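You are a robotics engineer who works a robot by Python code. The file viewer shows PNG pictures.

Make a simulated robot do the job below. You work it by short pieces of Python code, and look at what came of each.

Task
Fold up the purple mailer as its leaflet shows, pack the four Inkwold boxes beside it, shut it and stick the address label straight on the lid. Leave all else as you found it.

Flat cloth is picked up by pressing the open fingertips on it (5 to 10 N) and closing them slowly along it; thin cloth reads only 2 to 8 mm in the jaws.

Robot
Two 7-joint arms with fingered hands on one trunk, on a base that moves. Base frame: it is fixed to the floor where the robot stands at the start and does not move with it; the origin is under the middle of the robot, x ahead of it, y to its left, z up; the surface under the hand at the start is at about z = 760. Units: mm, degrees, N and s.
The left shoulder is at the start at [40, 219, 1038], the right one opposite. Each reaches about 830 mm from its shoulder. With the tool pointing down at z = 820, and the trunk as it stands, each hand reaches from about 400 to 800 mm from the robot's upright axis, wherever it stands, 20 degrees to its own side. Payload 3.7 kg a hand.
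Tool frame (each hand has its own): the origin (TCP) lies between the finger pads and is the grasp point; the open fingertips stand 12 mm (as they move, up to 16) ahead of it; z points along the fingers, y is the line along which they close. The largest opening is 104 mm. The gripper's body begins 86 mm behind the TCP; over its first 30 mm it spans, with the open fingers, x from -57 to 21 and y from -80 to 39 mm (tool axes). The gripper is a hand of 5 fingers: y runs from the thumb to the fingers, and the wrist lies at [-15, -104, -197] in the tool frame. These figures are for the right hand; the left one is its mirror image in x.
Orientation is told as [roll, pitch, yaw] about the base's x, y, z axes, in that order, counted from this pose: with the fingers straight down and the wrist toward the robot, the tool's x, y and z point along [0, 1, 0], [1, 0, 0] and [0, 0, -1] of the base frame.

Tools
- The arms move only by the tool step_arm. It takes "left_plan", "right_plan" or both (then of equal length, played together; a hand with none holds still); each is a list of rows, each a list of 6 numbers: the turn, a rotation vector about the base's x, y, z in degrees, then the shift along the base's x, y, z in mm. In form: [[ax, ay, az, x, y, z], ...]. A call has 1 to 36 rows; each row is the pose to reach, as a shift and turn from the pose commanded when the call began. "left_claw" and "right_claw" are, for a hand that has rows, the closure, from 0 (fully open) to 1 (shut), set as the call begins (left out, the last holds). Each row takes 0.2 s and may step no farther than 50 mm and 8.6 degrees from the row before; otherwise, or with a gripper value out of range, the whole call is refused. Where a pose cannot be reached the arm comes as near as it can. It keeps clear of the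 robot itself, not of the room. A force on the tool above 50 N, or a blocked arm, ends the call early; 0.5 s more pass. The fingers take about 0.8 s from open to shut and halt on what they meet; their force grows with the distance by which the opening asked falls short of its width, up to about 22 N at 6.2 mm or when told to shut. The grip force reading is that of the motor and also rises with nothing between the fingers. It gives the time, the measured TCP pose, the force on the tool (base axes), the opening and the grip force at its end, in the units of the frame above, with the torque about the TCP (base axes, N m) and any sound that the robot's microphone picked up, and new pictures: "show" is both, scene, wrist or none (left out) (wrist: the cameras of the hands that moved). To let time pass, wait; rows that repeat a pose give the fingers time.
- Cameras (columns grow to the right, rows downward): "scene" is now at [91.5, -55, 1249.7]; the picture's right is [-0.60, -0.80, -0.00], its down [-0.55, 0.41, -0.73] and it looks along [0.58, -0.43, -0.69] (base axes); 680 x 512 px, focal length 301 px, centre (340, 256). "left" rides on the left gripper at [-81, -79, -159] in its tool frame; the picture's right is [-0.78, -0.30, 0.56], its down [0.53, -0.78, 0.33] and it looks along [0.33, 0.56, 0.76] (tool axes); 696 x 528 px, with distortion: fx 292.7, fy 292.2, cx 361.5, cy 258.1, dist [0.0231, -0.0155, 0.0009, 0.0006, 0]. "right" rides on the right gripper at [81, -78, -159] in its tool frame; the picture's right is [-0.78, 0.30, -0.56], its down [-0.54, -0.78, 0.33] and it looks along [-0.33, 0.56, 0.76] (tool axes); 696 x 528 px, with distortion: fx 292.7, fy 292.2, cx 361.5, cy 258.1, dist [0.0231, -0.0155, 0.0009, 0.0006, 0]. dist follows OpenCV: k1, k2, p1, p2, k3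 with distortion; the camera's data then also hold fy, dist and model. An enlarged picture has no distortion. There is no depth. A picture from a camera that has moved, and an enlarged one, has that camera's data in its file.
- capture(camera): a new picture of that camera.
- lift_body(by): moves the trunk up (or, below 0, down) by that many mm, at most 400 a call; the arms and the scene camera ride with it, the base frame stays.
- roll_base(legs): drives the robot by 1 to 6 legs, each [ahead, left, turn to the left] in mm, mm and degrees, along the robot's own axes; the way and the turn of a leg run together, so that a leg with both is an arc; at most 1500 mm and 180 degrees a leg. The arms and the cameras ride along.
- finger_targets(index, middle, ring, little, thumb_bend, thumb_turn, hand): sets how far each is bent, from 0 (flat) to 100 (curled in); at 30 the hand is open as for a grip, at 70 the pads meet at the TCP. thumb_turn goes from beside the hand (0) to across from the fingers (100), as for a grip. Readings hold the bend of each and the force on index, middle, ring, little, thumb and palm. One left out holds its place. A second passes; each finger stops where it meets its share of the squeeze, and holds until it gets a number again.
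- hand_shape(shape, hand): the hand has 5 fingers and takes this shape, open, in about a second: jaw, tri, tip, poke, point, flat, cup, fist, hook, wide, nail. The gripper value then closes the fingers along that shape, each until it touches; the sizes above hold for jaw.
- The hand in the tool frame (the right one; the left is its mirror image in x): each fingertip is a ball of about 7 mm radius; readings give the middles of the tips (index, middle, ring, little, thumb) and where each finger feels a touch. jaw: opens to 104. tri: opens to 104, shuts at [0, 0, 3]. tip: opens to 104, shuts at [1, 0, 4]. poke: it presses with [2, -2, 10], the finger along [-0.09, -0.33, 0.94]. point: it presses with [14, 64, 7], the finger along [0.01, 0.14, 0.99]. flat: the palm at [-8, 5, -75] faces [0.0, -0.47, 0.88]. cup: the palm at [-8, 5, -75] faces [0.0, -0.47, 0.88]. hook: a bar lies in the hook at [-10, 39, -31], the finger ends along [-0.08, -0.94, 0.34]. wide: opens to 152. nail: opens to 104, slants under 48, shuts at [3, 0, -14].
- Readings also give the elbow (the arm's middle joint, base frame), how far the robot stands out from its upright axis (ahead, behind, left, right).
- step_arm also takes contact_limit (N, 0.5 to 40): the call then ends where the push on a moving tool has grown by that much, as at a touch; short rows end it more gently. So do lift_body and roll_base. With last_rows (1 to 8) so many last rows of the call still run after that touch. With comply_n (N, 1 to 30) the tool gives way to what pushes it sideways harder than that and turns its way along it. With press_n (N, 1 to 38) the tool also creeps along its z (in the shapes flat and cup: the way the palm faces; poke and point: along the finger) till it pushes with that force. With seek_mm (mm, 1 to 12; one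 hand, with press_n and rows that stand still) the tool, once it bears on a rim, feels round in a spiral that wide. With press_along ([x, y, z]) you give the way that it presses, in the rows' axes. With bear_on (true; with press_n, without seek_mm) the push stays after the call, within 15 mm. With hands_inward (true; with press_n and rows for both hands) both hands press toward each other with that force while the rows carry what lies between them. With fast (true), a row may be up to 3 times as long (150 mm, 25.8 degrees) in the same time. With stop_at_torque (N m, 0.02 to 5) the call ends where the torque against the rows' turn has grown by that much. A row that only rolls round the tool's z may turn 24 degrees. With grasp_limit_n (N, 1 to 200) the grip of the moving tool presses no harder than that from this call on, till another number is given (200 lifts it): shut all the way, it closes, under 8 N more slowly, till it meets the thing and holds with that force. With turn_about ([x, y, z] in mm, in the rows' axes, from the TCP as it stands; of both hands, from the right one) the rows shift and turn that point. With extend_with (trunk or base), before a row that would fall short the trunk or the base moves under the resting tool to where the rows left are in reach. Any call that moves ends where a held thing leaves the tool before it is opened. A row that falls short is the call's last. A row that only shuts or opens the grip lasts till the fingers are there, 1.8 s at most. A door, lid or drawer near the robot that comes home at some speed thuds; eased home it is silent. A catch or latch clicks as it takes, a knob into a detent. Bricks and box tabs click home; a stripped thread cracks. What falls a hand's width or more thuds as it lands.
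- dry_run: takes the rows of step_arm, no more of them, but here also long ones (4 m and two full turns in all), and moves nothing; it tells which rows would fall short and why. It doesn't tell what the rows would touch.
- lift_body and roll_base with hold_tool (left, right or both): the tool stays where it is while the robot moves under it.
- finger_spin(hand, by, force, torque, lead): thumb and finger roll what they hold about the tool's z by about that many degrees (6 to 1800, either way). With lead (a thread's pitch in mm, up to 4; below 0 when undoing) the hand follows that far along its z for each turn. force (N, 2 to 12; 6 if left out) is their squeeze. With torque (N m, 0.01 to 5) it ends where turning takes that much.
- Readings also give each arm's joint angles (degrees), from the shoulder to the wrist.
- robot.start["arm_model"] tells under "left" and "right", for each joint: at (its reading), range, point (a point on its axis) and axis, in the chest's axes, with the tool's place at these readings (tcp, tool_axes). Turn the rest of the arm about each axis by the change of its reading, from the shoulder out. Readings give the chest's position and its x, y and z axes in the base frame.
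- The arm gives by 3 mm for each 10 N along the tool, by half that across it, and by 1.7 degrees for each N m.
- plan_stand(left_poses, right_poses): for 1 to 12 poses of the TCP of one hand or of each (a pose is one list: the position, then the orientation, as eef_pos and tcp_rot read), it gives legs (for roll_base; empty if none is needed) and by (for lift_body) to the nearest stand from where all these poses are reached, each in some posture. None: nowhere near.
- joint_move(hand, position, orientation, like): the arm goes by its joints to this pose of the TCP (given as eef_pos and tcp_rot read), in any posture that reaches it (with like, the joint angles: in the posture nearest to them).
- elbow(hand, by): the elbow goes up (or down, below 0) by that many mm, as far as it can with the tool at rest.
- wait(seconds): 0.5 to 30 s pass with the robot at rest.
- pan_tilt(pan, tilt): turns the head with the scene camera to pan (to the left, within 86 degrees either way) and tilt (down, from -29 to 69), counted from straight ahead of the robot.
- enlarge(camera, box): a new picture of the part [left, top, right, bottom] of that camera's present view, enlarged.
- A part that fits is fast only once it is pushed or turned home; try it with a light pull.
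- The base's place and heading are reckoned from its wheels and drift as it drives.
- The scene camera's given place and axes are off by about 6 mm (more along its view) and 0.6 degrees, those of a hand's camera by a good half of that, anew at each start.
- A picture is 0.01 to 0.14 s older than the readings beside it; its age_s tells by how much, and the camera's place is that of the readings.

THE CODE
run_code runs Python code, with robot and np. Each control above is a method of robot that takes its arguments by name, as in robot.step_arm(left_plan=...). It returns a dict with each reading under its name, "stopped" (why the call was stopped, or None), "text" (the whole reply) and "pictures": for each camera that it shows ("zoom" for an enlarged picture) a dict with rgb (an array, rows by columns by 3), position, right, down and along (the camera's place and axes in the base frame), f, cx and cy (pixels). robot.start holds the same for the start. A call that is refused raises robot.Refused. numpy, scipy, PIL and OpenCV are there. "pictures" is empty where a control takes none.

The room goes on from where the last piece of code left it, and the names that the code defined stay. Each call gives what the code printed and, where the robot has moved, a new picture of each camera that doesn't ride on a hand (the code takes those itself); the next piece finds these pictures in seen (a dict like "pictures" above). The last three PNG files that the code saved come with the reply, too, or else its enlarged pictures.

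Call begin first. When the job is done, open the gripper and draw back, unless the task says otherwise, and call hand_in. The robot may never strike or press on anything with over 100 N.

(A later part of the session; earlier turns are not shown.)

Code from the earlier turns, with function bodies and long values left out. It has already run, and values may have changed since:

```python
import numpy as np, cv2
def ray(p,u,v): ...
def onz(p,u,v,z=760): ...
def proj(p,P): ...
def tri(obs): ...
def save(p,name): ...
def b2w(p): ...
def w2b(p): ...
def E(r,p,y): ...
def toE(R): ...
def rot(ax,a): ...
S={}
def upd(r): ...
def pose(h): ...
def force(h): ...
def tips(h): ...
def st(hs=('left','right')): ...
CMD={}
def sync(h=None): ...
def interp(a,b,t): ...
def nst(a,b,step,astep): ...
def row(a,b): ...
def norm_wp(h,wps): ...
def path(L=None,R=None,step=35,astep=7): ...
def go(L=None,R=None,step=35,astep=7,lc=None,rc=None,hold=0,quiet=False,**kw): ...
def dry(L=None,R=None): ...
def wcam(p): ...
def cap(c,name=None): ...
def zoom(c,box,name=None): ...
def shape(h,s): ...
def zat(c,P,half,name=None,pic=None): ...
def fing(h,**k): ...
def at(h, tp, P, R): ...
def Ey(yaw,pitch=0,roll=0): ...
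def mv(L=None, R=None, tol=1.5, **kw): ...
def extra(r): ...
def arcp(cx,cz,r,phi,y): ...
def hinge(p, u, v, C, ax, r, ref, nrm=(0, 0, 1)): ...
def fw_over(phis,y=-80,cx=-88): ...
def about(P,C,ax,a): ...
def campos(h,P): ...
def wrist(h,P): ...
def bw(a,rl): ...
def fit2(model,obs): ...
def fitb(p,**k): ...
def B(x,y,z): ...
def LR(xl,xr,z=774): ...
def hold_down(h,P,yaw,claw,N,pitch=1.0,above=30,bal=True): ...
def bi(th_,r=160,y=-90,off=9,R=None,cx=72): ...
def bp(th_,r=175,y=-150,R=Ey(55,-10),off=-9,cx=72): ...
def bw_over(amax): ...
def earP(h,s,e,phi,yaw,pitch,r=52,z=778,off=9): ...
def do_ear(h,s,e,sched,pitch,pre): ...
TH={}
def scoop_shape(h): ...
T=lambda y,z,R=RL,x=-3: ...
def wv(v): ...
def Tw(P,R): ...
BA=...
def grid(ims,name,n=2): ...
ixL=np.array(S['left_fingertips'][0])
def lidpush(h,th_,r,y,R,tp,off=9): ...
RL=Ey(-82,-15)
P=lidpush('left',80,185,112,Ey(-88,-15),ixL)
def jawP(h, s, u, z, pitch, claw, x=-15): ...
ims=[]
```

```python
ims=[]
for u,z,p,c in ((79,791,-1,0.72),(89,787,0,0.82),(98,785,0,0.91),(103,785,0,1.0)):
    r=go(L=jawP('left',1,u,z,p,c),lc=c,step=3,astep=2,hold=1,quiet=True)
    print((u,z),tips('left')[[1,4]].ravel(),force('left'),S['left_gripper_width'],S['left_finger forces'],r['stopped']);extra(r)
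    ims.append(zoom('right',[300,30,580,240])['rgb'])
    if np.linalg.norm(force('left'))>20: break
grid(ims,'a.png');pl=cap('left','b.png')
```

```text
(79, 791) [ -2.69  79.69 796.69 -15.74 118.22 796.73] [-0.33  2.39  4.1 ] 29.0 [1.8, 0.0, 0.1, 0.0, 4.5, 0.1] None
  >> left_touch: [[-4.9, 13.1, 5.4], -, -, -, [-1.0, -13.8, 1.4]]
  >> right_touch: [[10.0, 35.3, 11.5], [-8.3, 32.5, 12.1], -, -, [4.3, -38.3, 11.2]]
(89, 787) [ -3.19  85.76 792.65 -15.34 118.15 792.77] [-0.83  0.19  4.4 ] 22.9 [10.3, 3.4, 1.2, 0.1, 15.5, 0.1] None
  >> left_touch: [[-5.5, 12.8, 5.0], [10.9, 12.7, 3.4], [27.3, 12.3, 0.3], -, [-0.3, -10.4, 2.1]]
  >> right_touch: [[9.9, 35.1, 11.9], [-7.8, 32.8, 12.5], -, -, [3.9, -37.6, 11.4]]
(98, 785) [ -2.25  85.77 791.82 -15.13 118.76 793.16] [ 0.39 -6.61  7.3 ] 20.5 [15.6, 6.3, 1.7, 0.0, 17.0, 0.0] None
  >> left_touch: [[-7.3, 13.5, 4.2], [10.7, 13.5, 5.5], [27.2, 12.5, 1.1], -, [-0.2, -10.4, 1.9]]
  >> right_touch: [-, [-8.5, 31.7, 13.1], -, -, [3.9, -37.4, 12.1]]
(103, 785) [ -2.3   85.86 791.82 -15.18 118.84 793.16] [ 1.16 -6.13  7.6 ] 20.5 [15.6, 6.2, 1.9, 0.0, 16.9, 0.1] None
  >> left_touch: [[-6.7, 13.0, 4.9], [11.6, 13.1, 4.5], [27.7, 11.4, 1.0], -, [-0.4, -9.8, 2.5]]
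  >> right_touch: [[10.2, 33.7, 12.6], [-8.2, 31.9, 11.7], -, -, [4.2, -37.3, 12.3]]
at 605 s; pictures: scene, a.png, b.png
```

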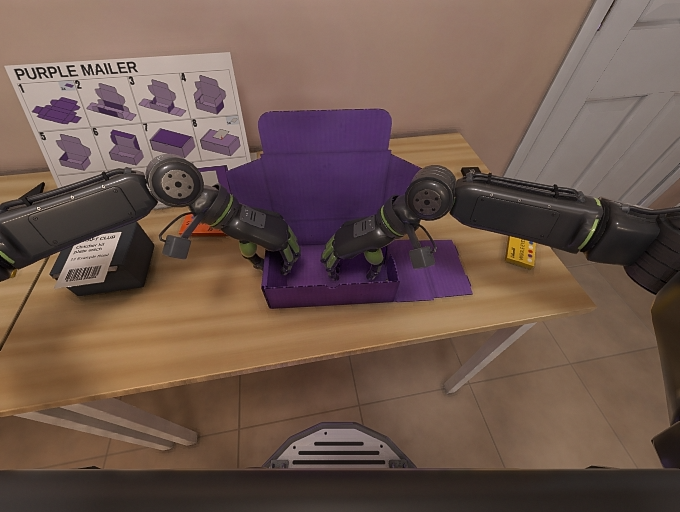

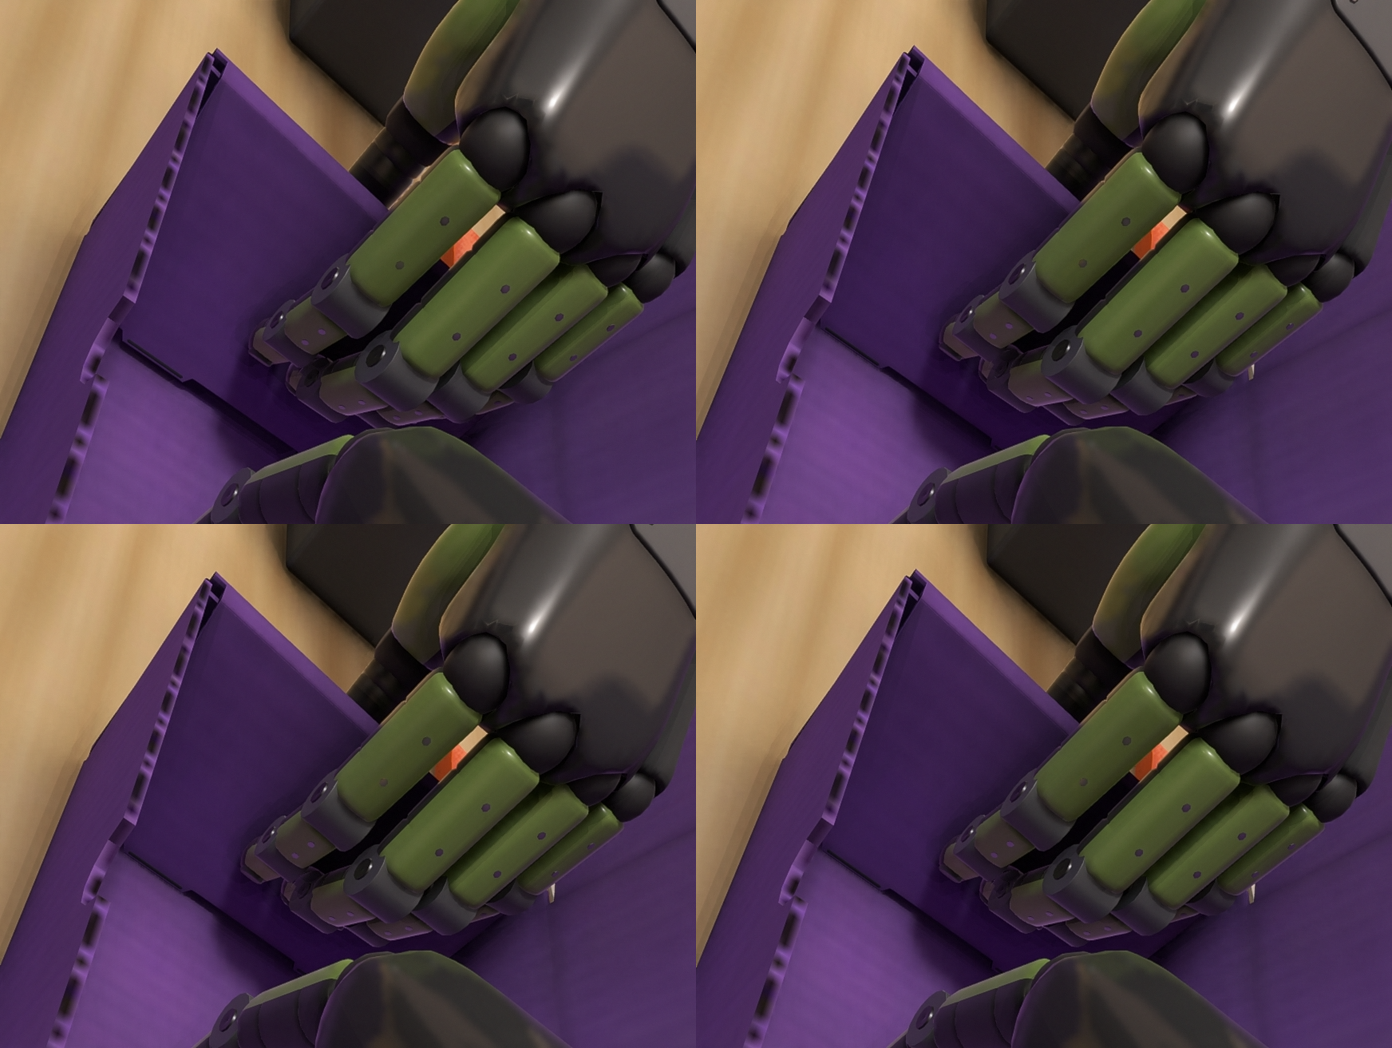

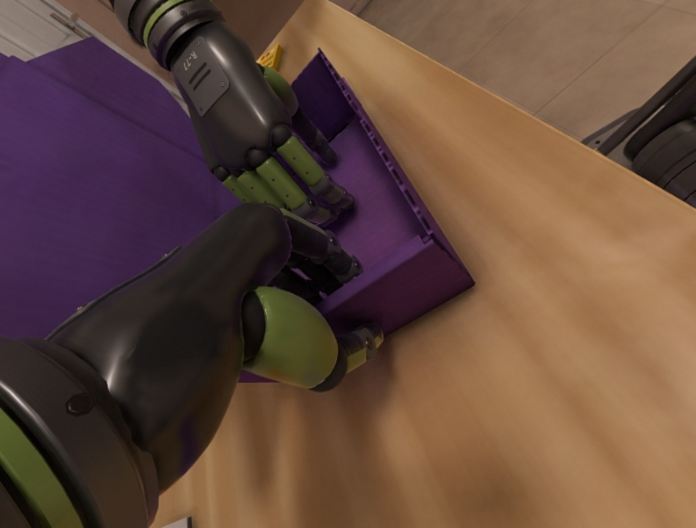

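```python
for k in range(4):
    p=CMD['left'][0]
    r=go(L=(p+[0,0,2.5],None),step=2,hold=2,quiet=True)
    print(pose('left')[0],force('left'),S['left_gripper_width'],S['left_finger forces'],r['stopped']);extra(r)
    if S['left_gripper_width']<13 or force('left')[2]<-7: break
zoom('right',[300,30,580,240],'a.png')
```

```text
[-13.98 104.27 795.9 ] [ 0.09 -4.44  5.6 ] 20.3 [14.4, 5.5, 1.6, 0.1, 16.9, 0.0] None
  >> left_touch: [[-7.1, 12.8, 4.8], [11.1, 12.6, 3.7], [27.2, 12.0, 0.3], -, [-1.5, -10.0, 2.4]]
  >> right_touch: [[9.6, 33.5, 12.3], [-8.3, 31.8, 11.2], -, -, [3.9, -37.1, 10.7]]
[-15.32 105.07 796.5 ] [ 1.59 -2.9   1.4 ] 18.9 [12.1, 5.5, 1.1, 0.0, 15.4, 0.0] None
  >> left_touch: [[-5.0, 12.5, 5.4], [11.3, 12.3, 3.9], [27.8, 10.8, 1.2], -, [0.5, -8.4, 2.1]]
  >> right_touch: [[10.2, 36.1, 11.6], [-8.2, 31.1, 12.2], -, -, [4.1, -37.2, 11.9]]
[-15.15 107.43 794.8 ] [ 0.44 -3.51 -0.2 ] 18.3 [10.7, 4.6, 1.6, 0.0, 13.4, 0.0] None
  >> left_touch: [[-5.0, 10.9, 4.1], [11.4, 10.6, 4.3], [26.8, 10.1, 0.3], -, [-0.5, -6.6, 1.9]]
  >> right_touch: [[10.0, 36.0, 12.0], [-8.4, 33.0, 12.4], -, -, [4.8, -37.7, 11.3]]
[-15.46 108.3  798.7 ] [ 0.07  1.58 -0.6 ] 11.5 [9.2, 3.7, 0.1, 0.1, 15.0, 0.0] None
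  >> left_touch: [[-7.0, 5.3, 1.9], [10.1, 3.3, 1.2], -, -, [-0.7, -5.3, 2.2]]
  >> right_touch: [[9.5, 34.4, 12.5], [-7.9, 32.0, 11.9], -, -, [4.3, -38.4, 11.9]]
at 610 s; pictures: scene, a.png
```

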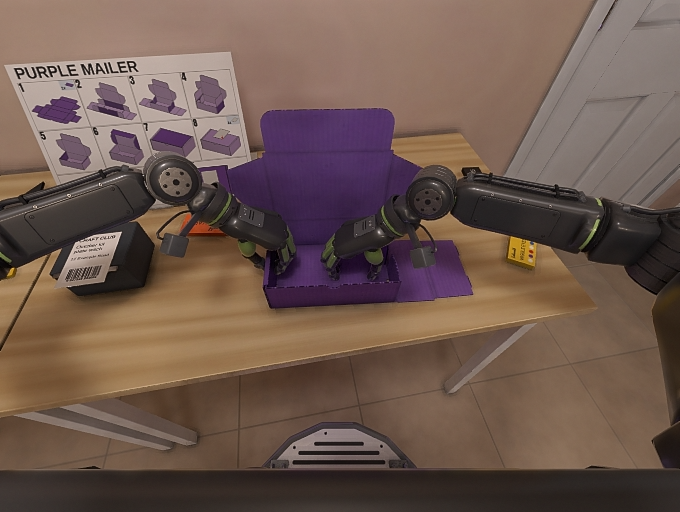

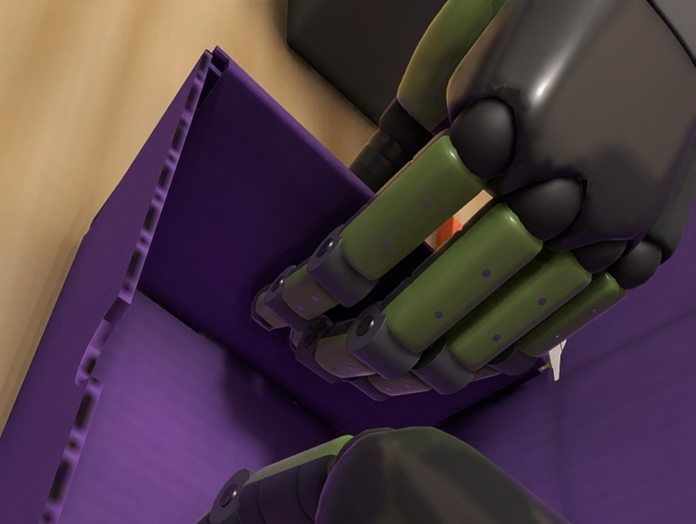

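```python
p=CMD['left'][0]
r=go(L=(p+[0,0,-7],None),step=2,hold=3)
print(r['text'][-700:])
ims=[zoom('right',[300,30,580,240])['rgb']]
go(L=(p+[0,0,-2],None),quiet=True)
for c in (0.85,0.75,0.6):
    r=go(L=(None,),lc=c,hold=2,quiet=True);extra(r);print(S['left_gripper_width'],S['left_finger forces'])
ims.append(zoom('right',[300,30,580,240])['rgb'])
grid(ims,'a.png')
```

```text
>> left_touch: [[-4.7, 4.3, 2.9], [11.3, 3.6, 0.7], -, [43.1, 3.2, -11.7], [-0.2, -6.3, 1.9]]
  >> right_touch: [[10.2, 36.0, 11.6], [-8.0, 32.0, 12.0], -, -, [3.7, -37.7, 11.2]]
left p [-14.2 107.7 796.1] e [  0.2  -0.1 -88.6] F [-0.9  3.2  3.1] w 8.3 ff [10.5, 3.7, 0.1, 1.5, 19.0, 0.0] j [ 73  52 -80 107 102 -59 -40]
_finger forces: [1.7, 6.1, 0.1, 0.1, 10.8, 0.0]
right_fingertips: [[5.9, 34.4, 3.6], [-11.7, 32.4, 4.2], [-27.2, 34.0, -0.1], [-42.3, 35.5, -11.7], [-0.2, -33.9, 3.2]]
right_touch: [[10.2, 36.0, 11.6], [-8.0, 32.0, 12.0], -, -, [3.7, -37.7, 11.2]]
right_joint angles: [76.2, 36.6, -88.0, 103.2, 93.0, -51.7, -26.0]
right_elbow: [69.4, -787.8, 996.1]
left joints allow a turn about the tool's z of: [160.0, -170.0]
trunk travel left (down, up): [-294.0, 177.0]
robot x, y, heading: [40.6, -294.9, -33.7]
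stands out: [487.0, 402.0, 528.0, 454.0]
chest position: [41.7, -292.3, 1056.8]
chest axes: [[0.8313, -0.5558, 0.0002], [0.5558, 0.8313, -0.0011], [0.0004, 0.0011, 1.0]]
head pan, tilt: [0.1, 52.1]
  >> right_touch: [[8.7, 35.4, 12.1], [-6.8, 33.5, 11.3], -, -, [3.4, -38.0, 12.1]]
  >> heard: click, click
14.2 [0.0, 0.1, 0.0, 0.0, 0.1, 0.1]
  >> right_touch: [[10.3, 33.5, 12.1], [-8.2, 32.2, 12.1], -, -, [4.1, -37.9, 11.6]]
28.2 [0.1, 0.0, 0.1, 0.0, 0.1, 0.0]
  >> right_touch: [-, [-7.9, 32.1, 11.3], -, -, [4.1, -38.6, 12.5]]
42.5 [0.0, 0.1, 0.0, 0.1, 0.0, 0.1]
at 616 s; pictures: scene, a.png
```

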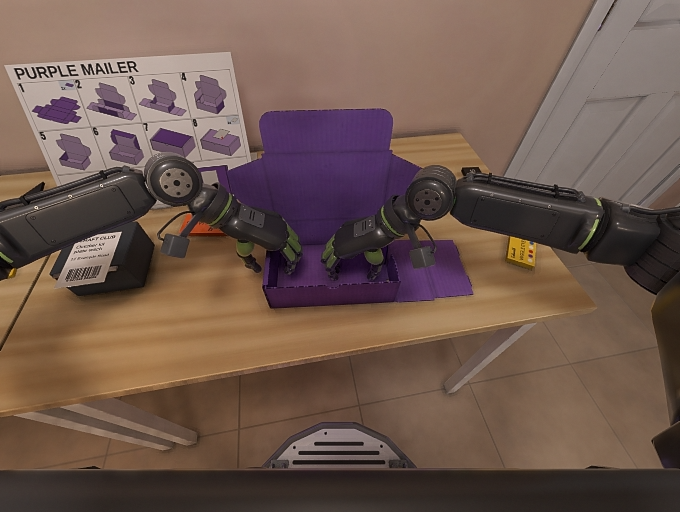

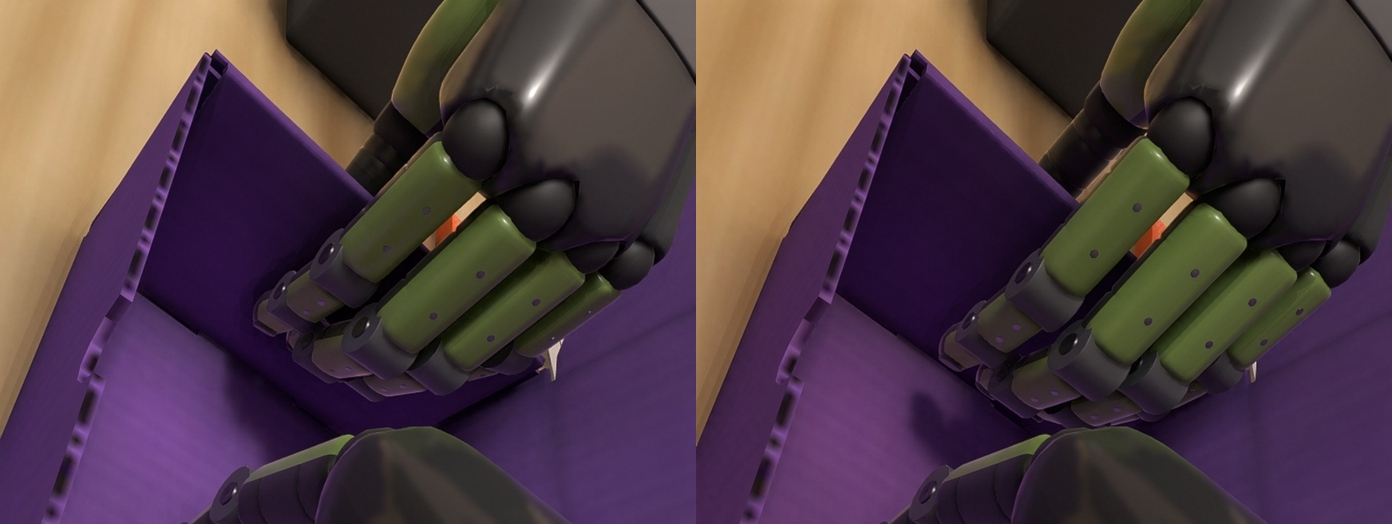

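```python
sync()
go(L=(CMD['left'][0]+[0,0,85],None),R=(CMD['right'][0]+[0,0,105],None),quiet=True)
mv(L=([-20,230,900],Ey(-60,0)),R=([-25,-270,880],Ey(88,-10)),quiet=True)
scoop_shape('right')
zs2=zoom('scene',[230,190,500,340],'a.png');pl=cap('left','b.png');pr=cap('right','c.png')
```

```text
[[12.4, 95.6, -23.7], [-11.5, 88.0, -7.8], [-30.9, 76.3, -12.7], [-48.4, 61.6, -27.1], [1.8, -28.9, -15.2]] [0.0, 13.0, 19.0, 26.0, 41.0, 100.0]
at 631 s; pictures: scene, a.png, b.png, c.png
```

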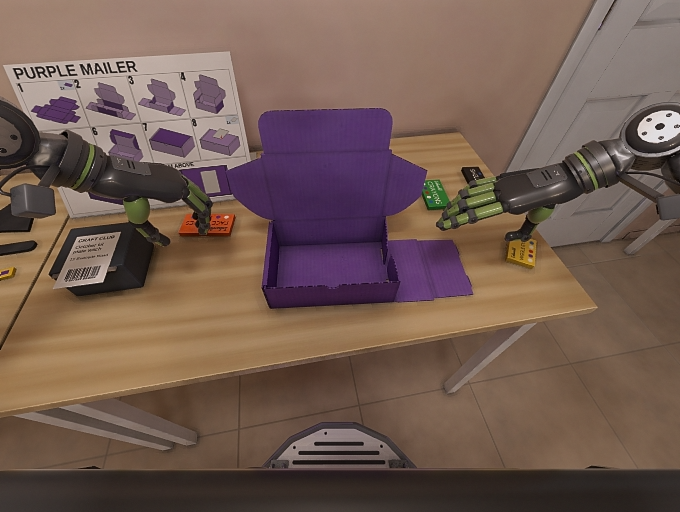

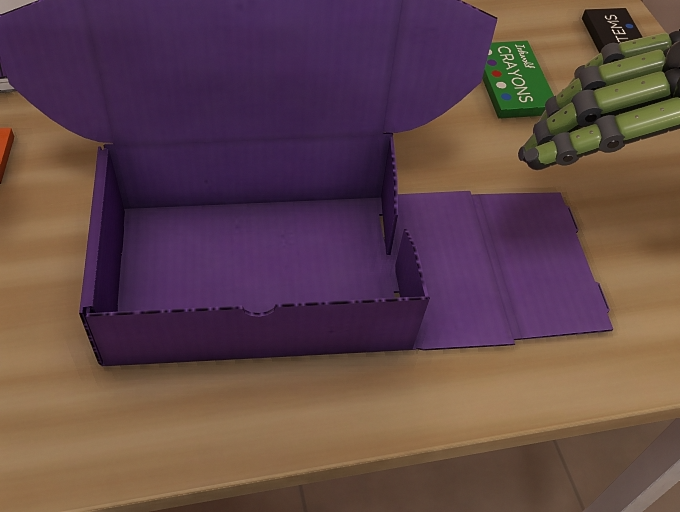

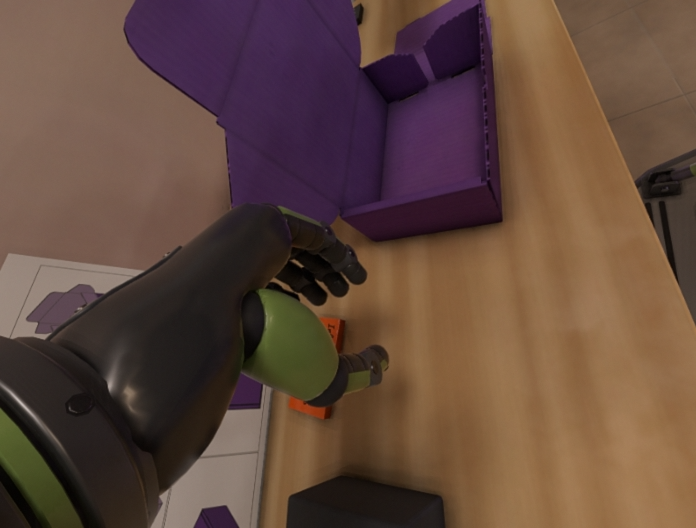

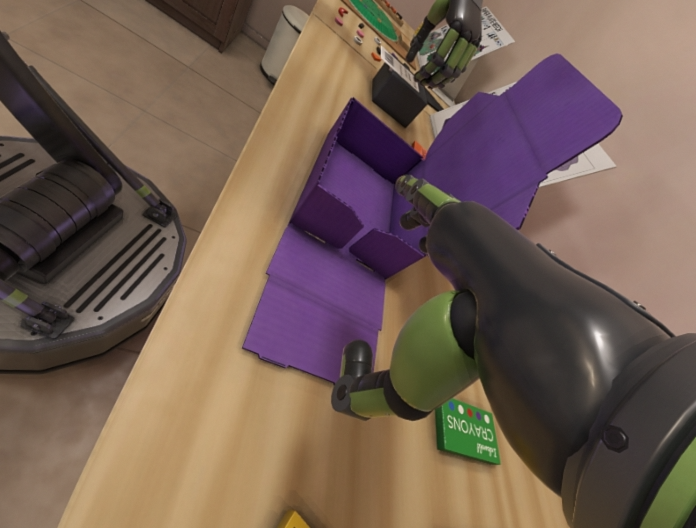

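```python
fing('right',index=0,middle=0,ring=0,little=0); print(S['right_bend'])
TH['right']=np.array(S['right_fingertips'][4])
BC,BA,e=fit2([(-68,-266),(68,-266),(-77,114),(-75,-189),(75,-189)],[onz(zs2,612,331,762),onz(zs2,560,192,762),onz(zs2,102,366,761),onz(zs2,515,345,762),onz(zs2,471,191,762)]);print(BC,BA,e)
print(fit2([(-68,-266),(-75,-189)],[onz(pr,243,348,762),onz(pr,265,273,762)]))
def Tr(P,R): return at('right',TH['right'],P,R)
RR=Ey(90+BA,-20)
mv(R=[Tr(B(-30,-292,840),RR),Tr(B(-30,-292,783),RR)],quiet=True)
g=B(-77.5,-42,812)
dry(L=[([-50,60,890],Ey(-30,0)),(g+[0,0,65],Ey(-2,0)),(g,Ey(-2,0)),(g+[16,0,58],Ey(-2,14))])
```

```text
[0.0, 1.0, 6.0, 7.0, 41.0, 100.0]
[ 4.2  -2.59] 1.7261211153622185 1.5228749943621693
(array([-9.7 , -5.27]), np.float64(3.701421605491724), np.float64(0.249854100780027))
every row is in reach
left fingertips at the last pose, as now bent (base frame): [[366.0, -550.0, 860.0], [376.0, -536.0, 860.0], [387.0, -523.0, 863.0], [398.0, -513.0, 875.0], [324.0, -514.0, 875.0]]
at 634 s; pictures: scene
```

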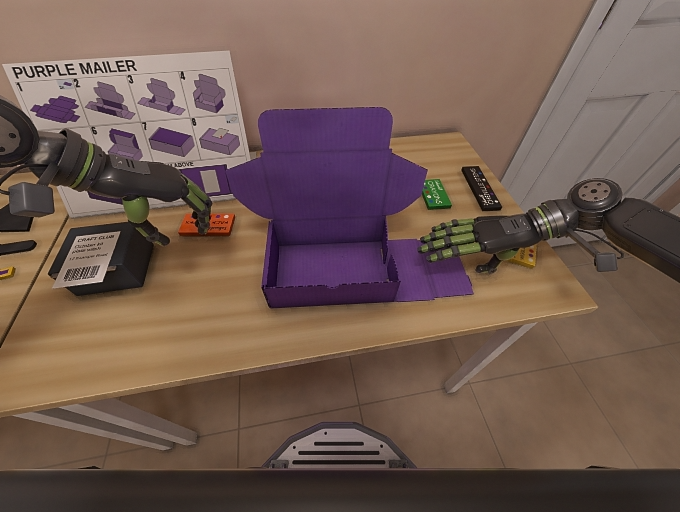

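```python
mv(L=[([-50,60,890],Ey(-30,0)),(g+[0,0,65],Ey(-2,0))],lc=0.55,quiet=True)
mv(L=(g+[1,0,0],None),quiet=True)
go(L=(None,),lc=1.0,hold=4)
go(L=(g+[16,0,55],Ey(-3,13)),step=8,astep=3)
pr=cap('right','a.png');zs2=zoom('scene',[230,190,520,340],'b.png')
```

```text
>> left_touch: [[-7.5, -1.2, 3.5], [11.4, -2.3, 3.5], [26.8, -3.6, 1.0], -, [0.1, -5.1, 3.1]]
left p [-70.9 -47.1 812.5] e [-0.1  0.3 -2.1] F [ 0.2 -0.1  0.2] w 0.2 ff [15.3, 2.5, 4.0, 0.1, 21.4, 0.0] j [ 88  12 -98 123  50 -97 110]
  >> left_touch: [[-7.0, -0.6, 4.3], [11.0, -2.4, 2.6], [26.8, -3.7, -0.2], -, [-0.2, -4.6, 2.6]]
left p [-56.5 -45.2 868.3] e [-0.4 13.4 -3.2] F [ 0.3 -0.6 -1. ] w 0.2 ff [16.6, 2.3, 3.6, 0.0, 22.4, 0.0] j [ 94  16 -88 114  72 -94  95]
at 644 s; pictures: scene, a.png, b.png
```

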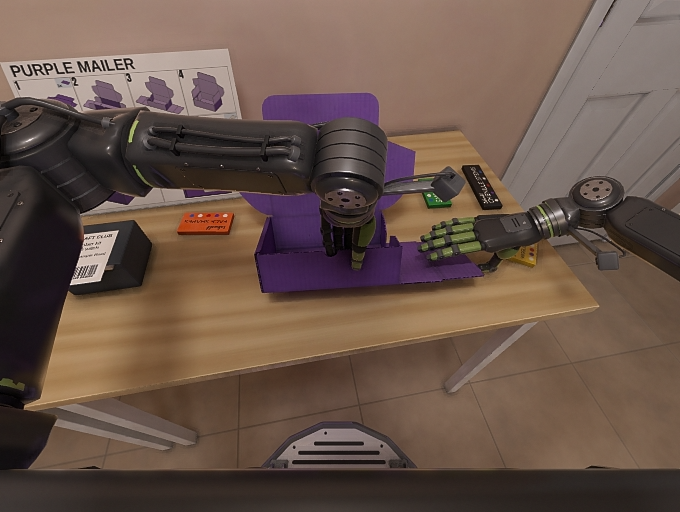

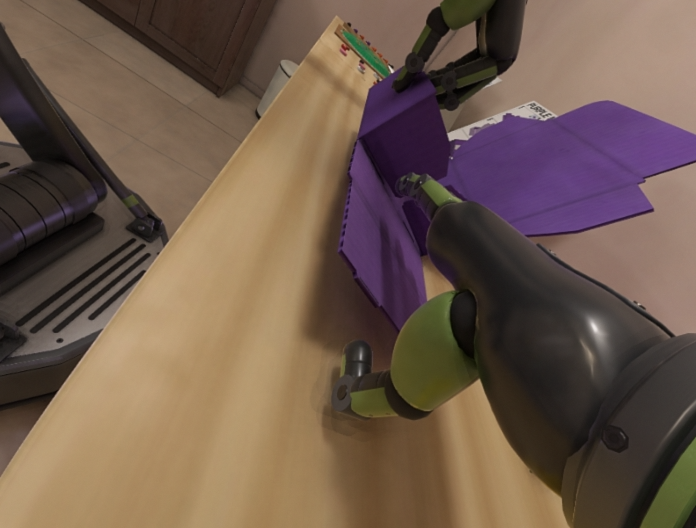

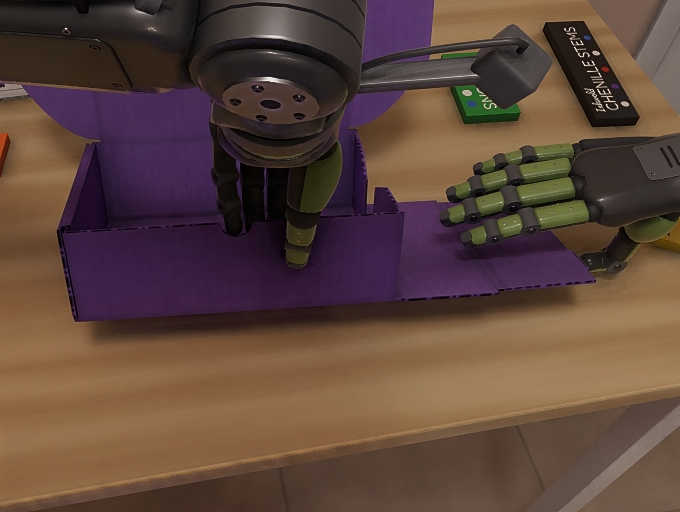

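```python
c,e=tri([(pr,338,250),(zs2,596,281)]);print(c,e)
sync('right')
go(R=Tr([-22,c[1]+16,781],RR),step=4,contact_limit=2.5)
print(tips('right')[4])
cap('right','a.png')
sync('left')
go(L=(g+[1,0,8],Ey(-3.5,1)),step=6,astep=2,quiet=True)
go(L=(g+[1,0,-3],Ey(-3.5,0)),step=2,contact_limit=2)
go(L=(None,),lc=0.55,hold=3,quiet=True)
mv(L=[(g+[0,0,65],Ey(-3,0)),([-45,10,885],Ey(-50,0)),([-20,35,880],Ey(-85,0))],quiet=True)
hold_down('left',[-18,35,0],-84,0.5,20,pitch=0,above=45)
pr=cap('right','b.png');zs2=zoom('scene',[230,190,520,340],'c.png')
st('right')
```

```text
[ -55.25 -270.08  816.34] [2.1888451383323932, 2.188845138332437]
  >> left_touch: [[-6.2, -1.1, 3.9], [10.0, -1.6, 1.5], [28.5, -3.5, 0.2], -, [-0.1, -4.2, 2.6]]
  >> right_touch: [-, -, -, -, [0.6, -38.1, -38.6]]
right p [ -22.  -223.6  776. ] e [ -0.4 -20.   91.8] F [-0.1 -0.3 -0.1] w 109.8 ff [0.0, 0.1, 0.0, 0.1, 0.3, 0.0] j [ 59  62 -70  93 132 -64 -82]
[ -22.93 -255.97  780.39]
  >> left_touch: [[-6.3, -1.2, 4.1], [9.5, -2.8, 1.9], [27.2, -3.9, 0.0], -, [0.5, -4.8, 2.3]]
  >> right_touch: [-, -, -, -, [-2.8, -39.0, -31.7]]
left p [-69.9 -47.7 813. ] e [ 0.3  0.5 -3.4] F [-0.8  0.8  0.1] w 0.2 ff [14.4, 1.7, 5.7, 0.0, 21.7, 0.0] j [ 90  12 -98 123  51 -96 109]
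STOPPED: stopped in row 5 (left hand): the force on the tool changed by as much as was asked; the commanded pose now lies on the row's line, as far along as the tool got
[2.2, 5.9, 0.1, 0.0, 11.2, 0.0] 0
left p [-19.   33.8 774.8] e [  0.1  -0.1 -84.4] F [-2.5  2.8 20. ] w 53.0 ff [2.2, 5.9, 0.1, 0.0, 11.2, 0.0] j [ 77  42 -89 107  92 -50 -23]
[[-20.77   0.74 770.15]
 [ -4.91   3.   770.88]
 [ 11.09   2.67 774.21]
 [ 26.09   2.15 786.54]
 [-23.55  68.09 771.84]]
right p [ -22.9 -223.1  777.1] e [ -0.5 -20.1  91.8] F [0.5 0.3 0.3] w 109.7 ff [0.1, 0.1, 0.0, 0.0, 0.7, 0.1] j [ 58  62 -71  92 132 -64 -83]
at 663 s; pictures: scene, a.png, b.png, c.png
```

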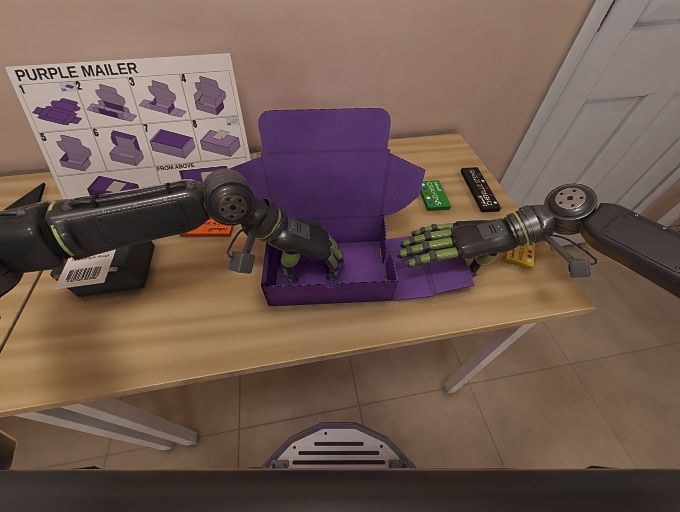

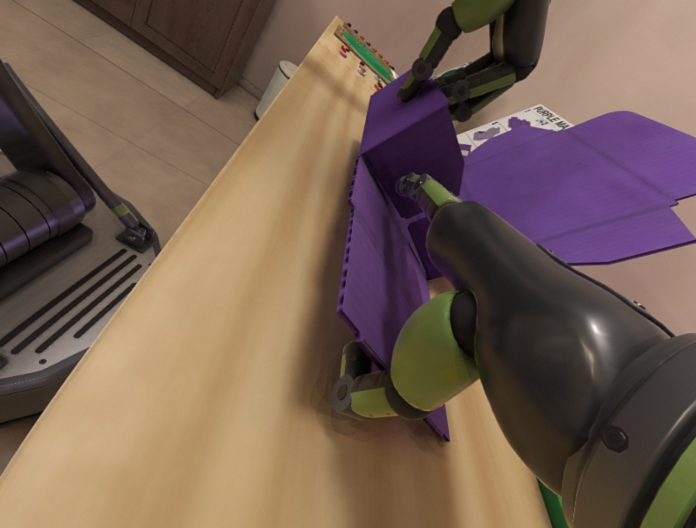

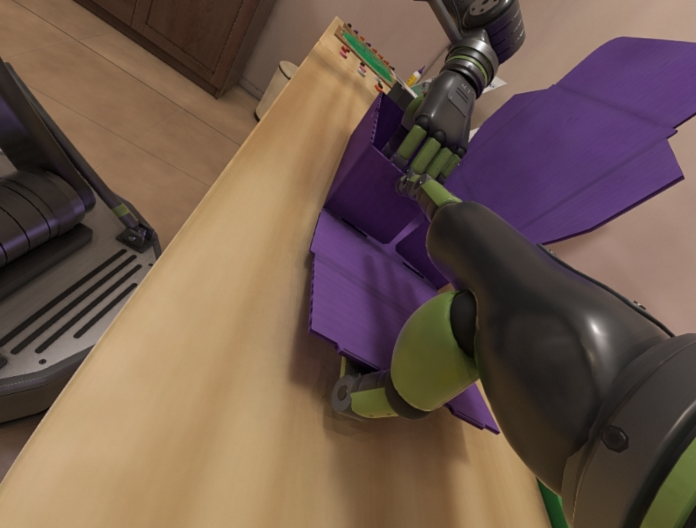

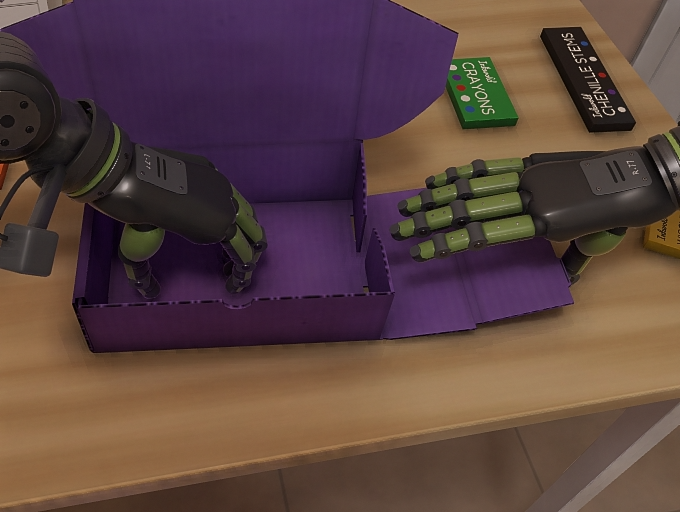

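```python
print(tri([(pr,684,179),(zs2,459,33)]),tri([(pr,592,229),(zs2,446,88)]),tri([(pr,499,434),(zs2,540,190)]))
fl=onz(zs2,93,352,761);fr=onz(zs2,384,339,761);print(fl,fr)
print(onz(zs2,78,306,833),onz(zs2,393,293,833),onz(zs2,363,140,833),tri([(pr,322,209),(zs2,384,339)]),tri([(pr,372,143),(zs2,393,293)]))
```

```text
(array([  73.65, -165.46,  953.  ]), [1.3589870840986868, 1.3589870840987361]) (array([  71.57, -165.29,  903.01]), [0.3410170958200532, 0.34101709581993483]) (array([  64.86, -270.81,  797.81]), [4.554407248503958, 4.554407248504026])
[-69.57 111.51 761.  ] [ -63.56 -119.99  761.  ]
[-72.22 108.51 833.  ] [ -66.77 -115.91  833.  ] [  88.81 -112.39  833.  ] (array([ -68.17, -119.8 ,  762.71]), [3.2175829284165216, 3.2175829284165083]) (array([ -71.42, -115.09,  835.47]), [2.563246941069562, 2.5632469410695378])
at 663 s; pictures: none, as the robot has not moved
```

```python
BC,BA=np.array([9.,-2.5]),1.2
RR=Ey(91,-20);sync('right')
go(R=[Tr([-18,-y,z],RR) for y,z in ((245,800),(233,818),(217,834),(199,848))],step=4)
ims=[zoom('scene',[340,150,500,310])['rgb']]
r=go(R=Tr([36,-196,850],RR),step=4,contact_limit=6)
ims.append(zoom('scene',[340,150,500,310])['rgb'])
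grid(ims,'a.png');cap('left','b.png');cap('right','c.png')
```

```text
>> left_touch: [[-9.8, 34.1, 11.7], [8.3, 32.6, 11.7], -, -, [-4.4, -38.0, 11.9]]
  >> right_touch: [-, -, -, -, [0.3, -21.8, -16.1]]
right p [ -16.3 -167.   841.9] e [  0.1 -20.1  91.1] F [-0.4 -1.8 -0.5] w 110.7 ff [0.0, 0.1, 0.1, 0.1, 1.1, 0.0] j [ 65  58 -69  99 128 -62 -67]
  >> left_touch: [[-10.3, 35.3, 10.9], [7.3, 30.8, 10.9], -, -, [-2.3, -36.5, 11.7]]
  >> right_touch: [-, -, -, [-57.6, 36.3, -67.8], [0.8, -22.5, -16.1]]
right p [  40.2 -163.7  843.2] e [  0.  -20.1  91.2] F [-0.8 -0.6  0. ] w 110.4 ff [0.0, 0.0, 0.0, 1.1, 0.7, 0.0] j [ 69  49 -70  84 128 -67 -71]
at 672 s; pictures: scene, a.png, b.png, c.png
```

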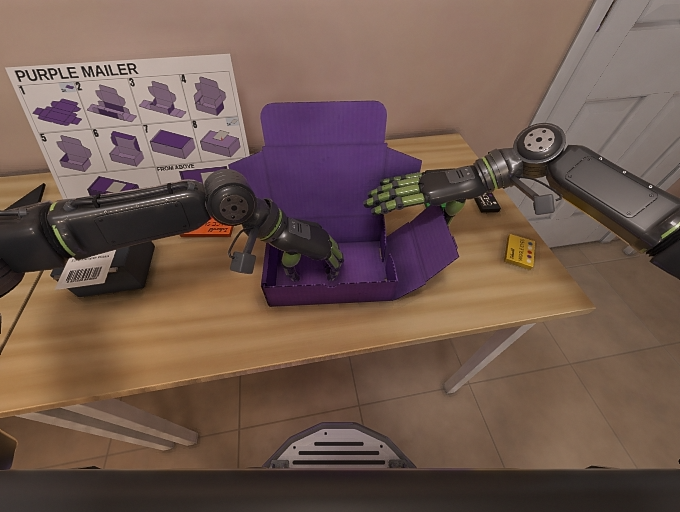

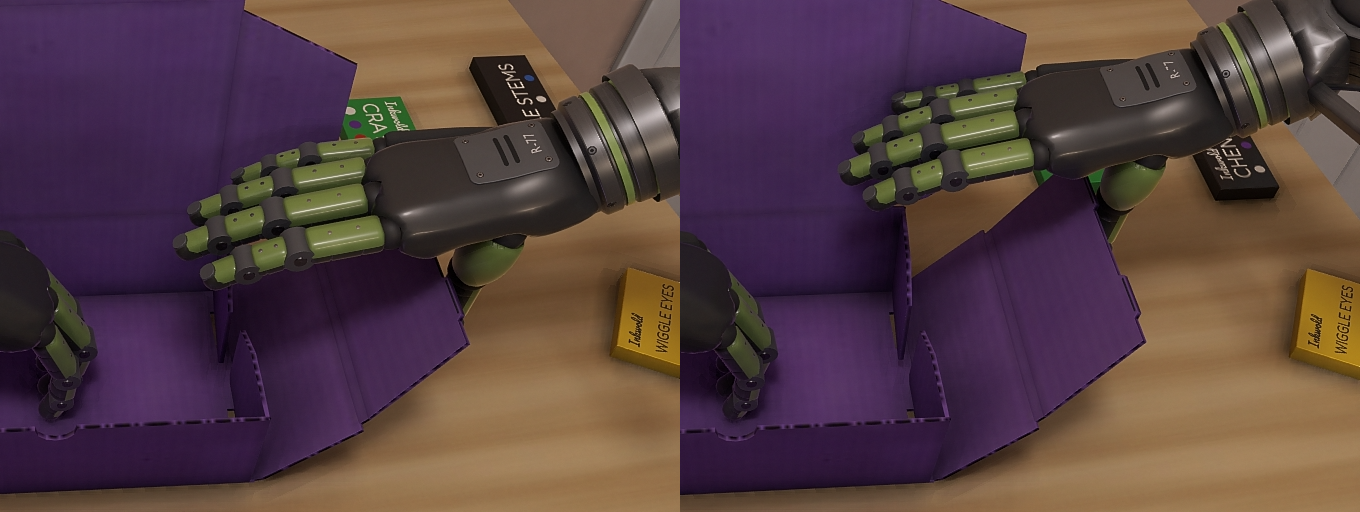

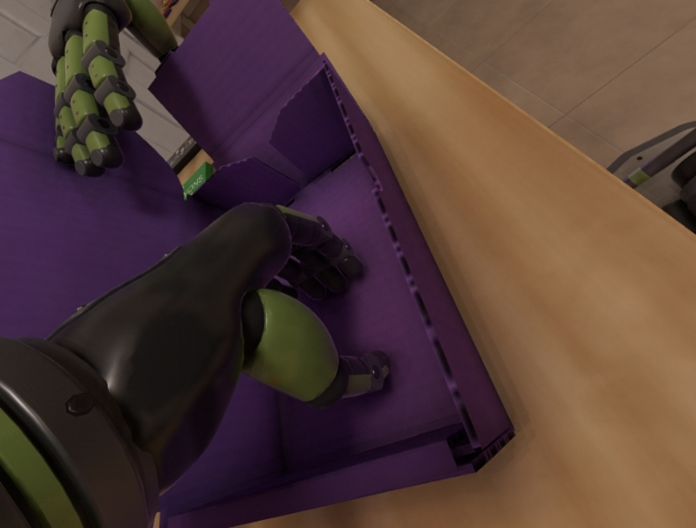

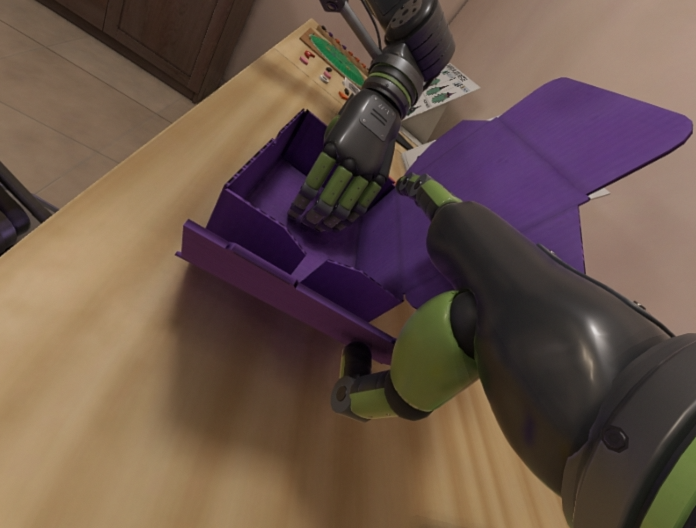

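```python
ims=[]
for y,z,x in ((178,865,36),(156,876,35),(133,882,33),(113,884,28)):
    r=go(R=Tr([x,-y,z],RR),step=4,quiet=True)
    print(y,z,tips('right')[4],force('right'),S['right_finger forces'],r['stopped'])
    ims.append(zoom('scene',[330,150,490,310])['rgb'])
    if np.linalg.norm(force('right'))>7: break
grid(ims,'a.png');cap('left','b.png');cap('right','c.png')
```

```text
178 865 [  39.81 -177.82  863.39] [-1.13 -0.83 -0.9 ] [0.0, 0.0, 0.0, 0.1, 0.9, 0.6] None
156 876 [  39.53 -173.18  866.79] [-0.97  0.22 -0.8 ] [0.0, 0.0, 0.0, 0.0, 0.7, 0.6] stopped in row 4 (right hand): the held thing left the tool; the commanded pose is now the measured one
133 882 [  40.07 -168.22  868.19] [ 0.57 -0.35 -1.2 ] [0.0, 0.0, 0.1, 0.1, 0.6, 0.6] stopped in row 3 (right hand): the held thing left the tool; the commanded pose is now the measured one
113 884 [  39.14 -166.34  868.99] [ 0.04 -0.44 -1.  ] [0.0, 0.1, 0.0, 0.0, 0.6, 0.6] stopped in row 3 (right hand): the held thing left the tool; the commanded pose is now the measured one
at 676 s; pictures: scene, a.png, b.png, c.png
```

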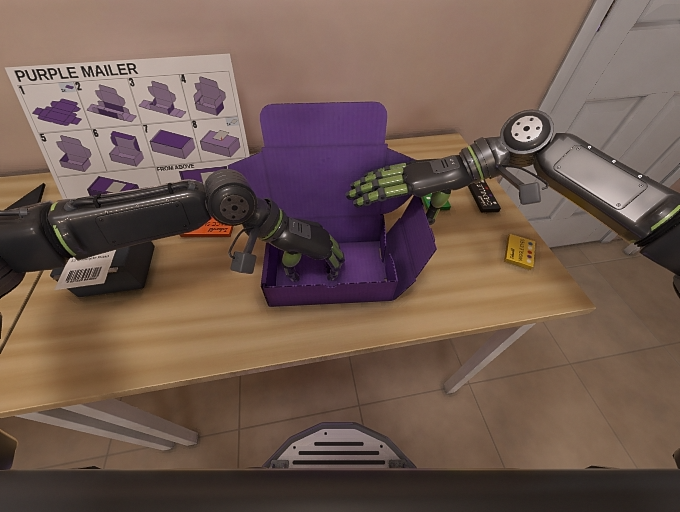

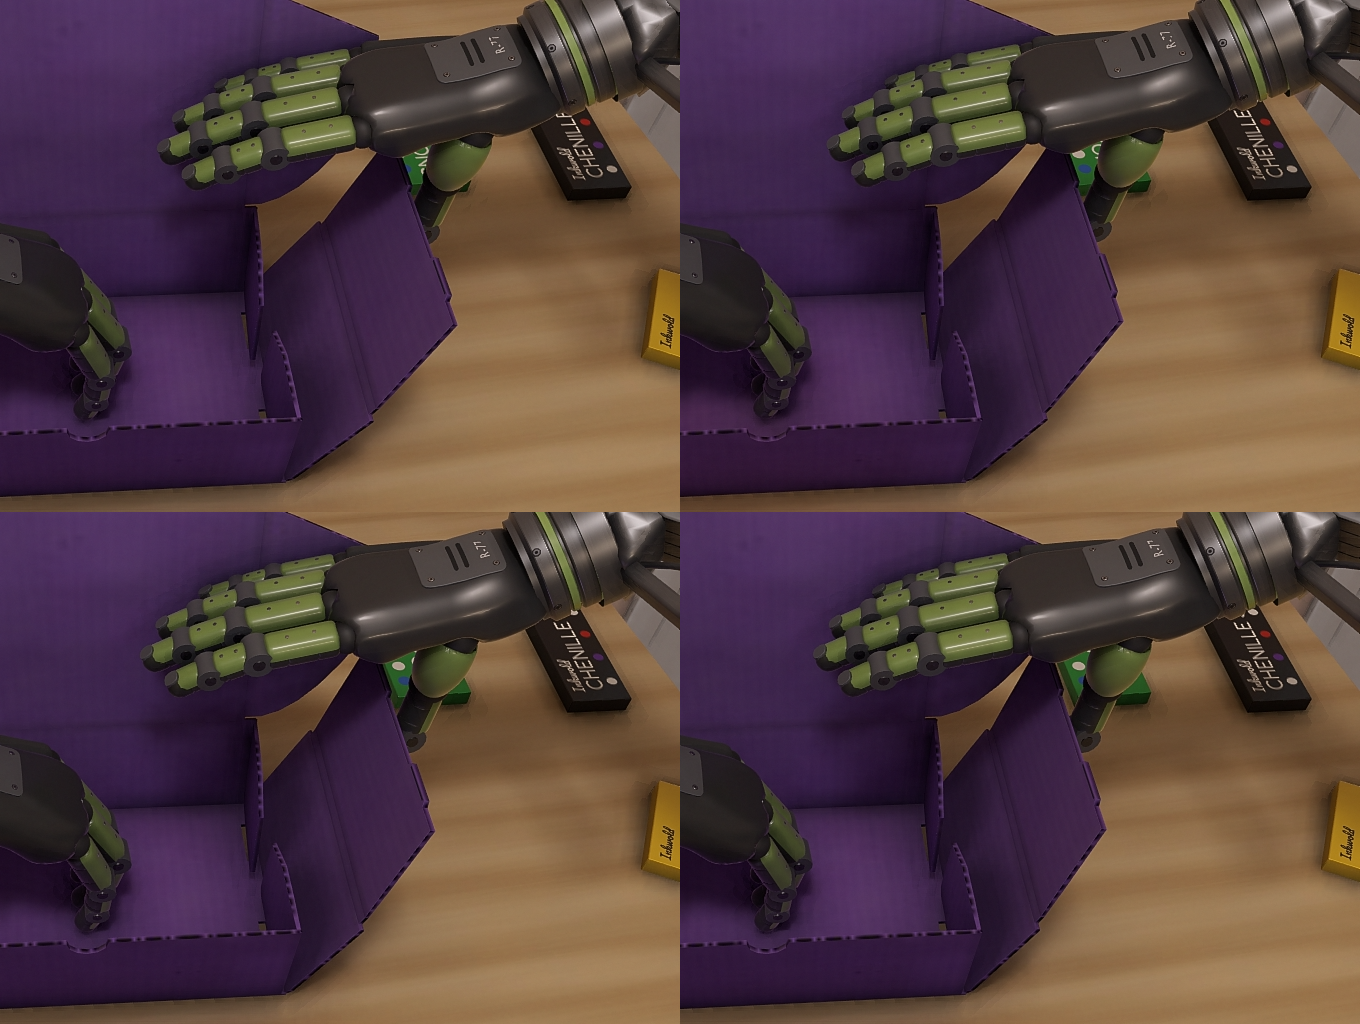

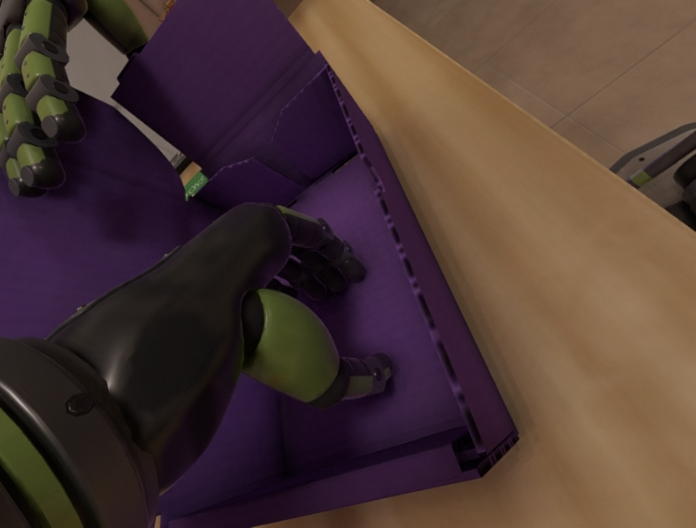

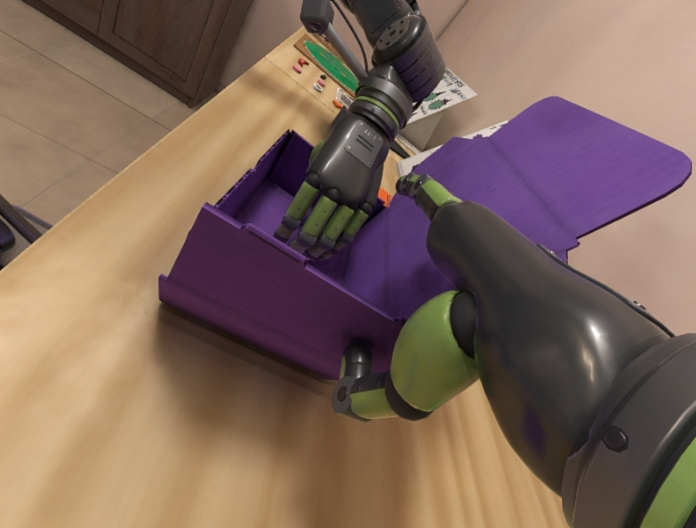

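```python
def go_on(h,P,maxn=14,fmax=7,**kw):
    K={('L' if h=='left' else 'R'):P}
    for i in range(maxn):
        r=go(**K,quiet=True,**kw)
        if not r['stopped'] or 'left the tool' not in r['stopped'] or np.linalg.norm(force(h))>fmax: break
    return r
ims=[]
for y,z,x in ((152,877,35),(133,882,33),(113,884,25)):
    r=go_on('right',Tr([x,-y,z],RR),step=5)
    print(y,z,tips('right')[4],force('right'),S['right_finger forces'],r['stopped'])
    ims.append(zoom('scene',[330,150,490,310])['rgb'])
    if np.linalg.norm(force('right'))>7: break
grid(ims,'a.png');cap('left','b.png');cap('right','c.png')
```

```text
152 877 [  36.92 -153.15  876.98] [-0.81 -0.4  -0.6 ] [0.0, 0.0, 0.1, 0.1, 0.5, 0.2] None
133 882 [  33.47 -134.29  882.24] [ 0.57 -0.35 -0.3 ] [0.0, 0.0, 0.0, 0.1, 0.6, 0.0] None
113 884 [  26.69 -115.38  883.9 ] [ 0.32 -1.81 -0.2 ] [0.0, 0.1, 0.1, 0.1, 1.7, 0.0] None
at 685 s; pictures: scene, a.png, b.png, c.png
```

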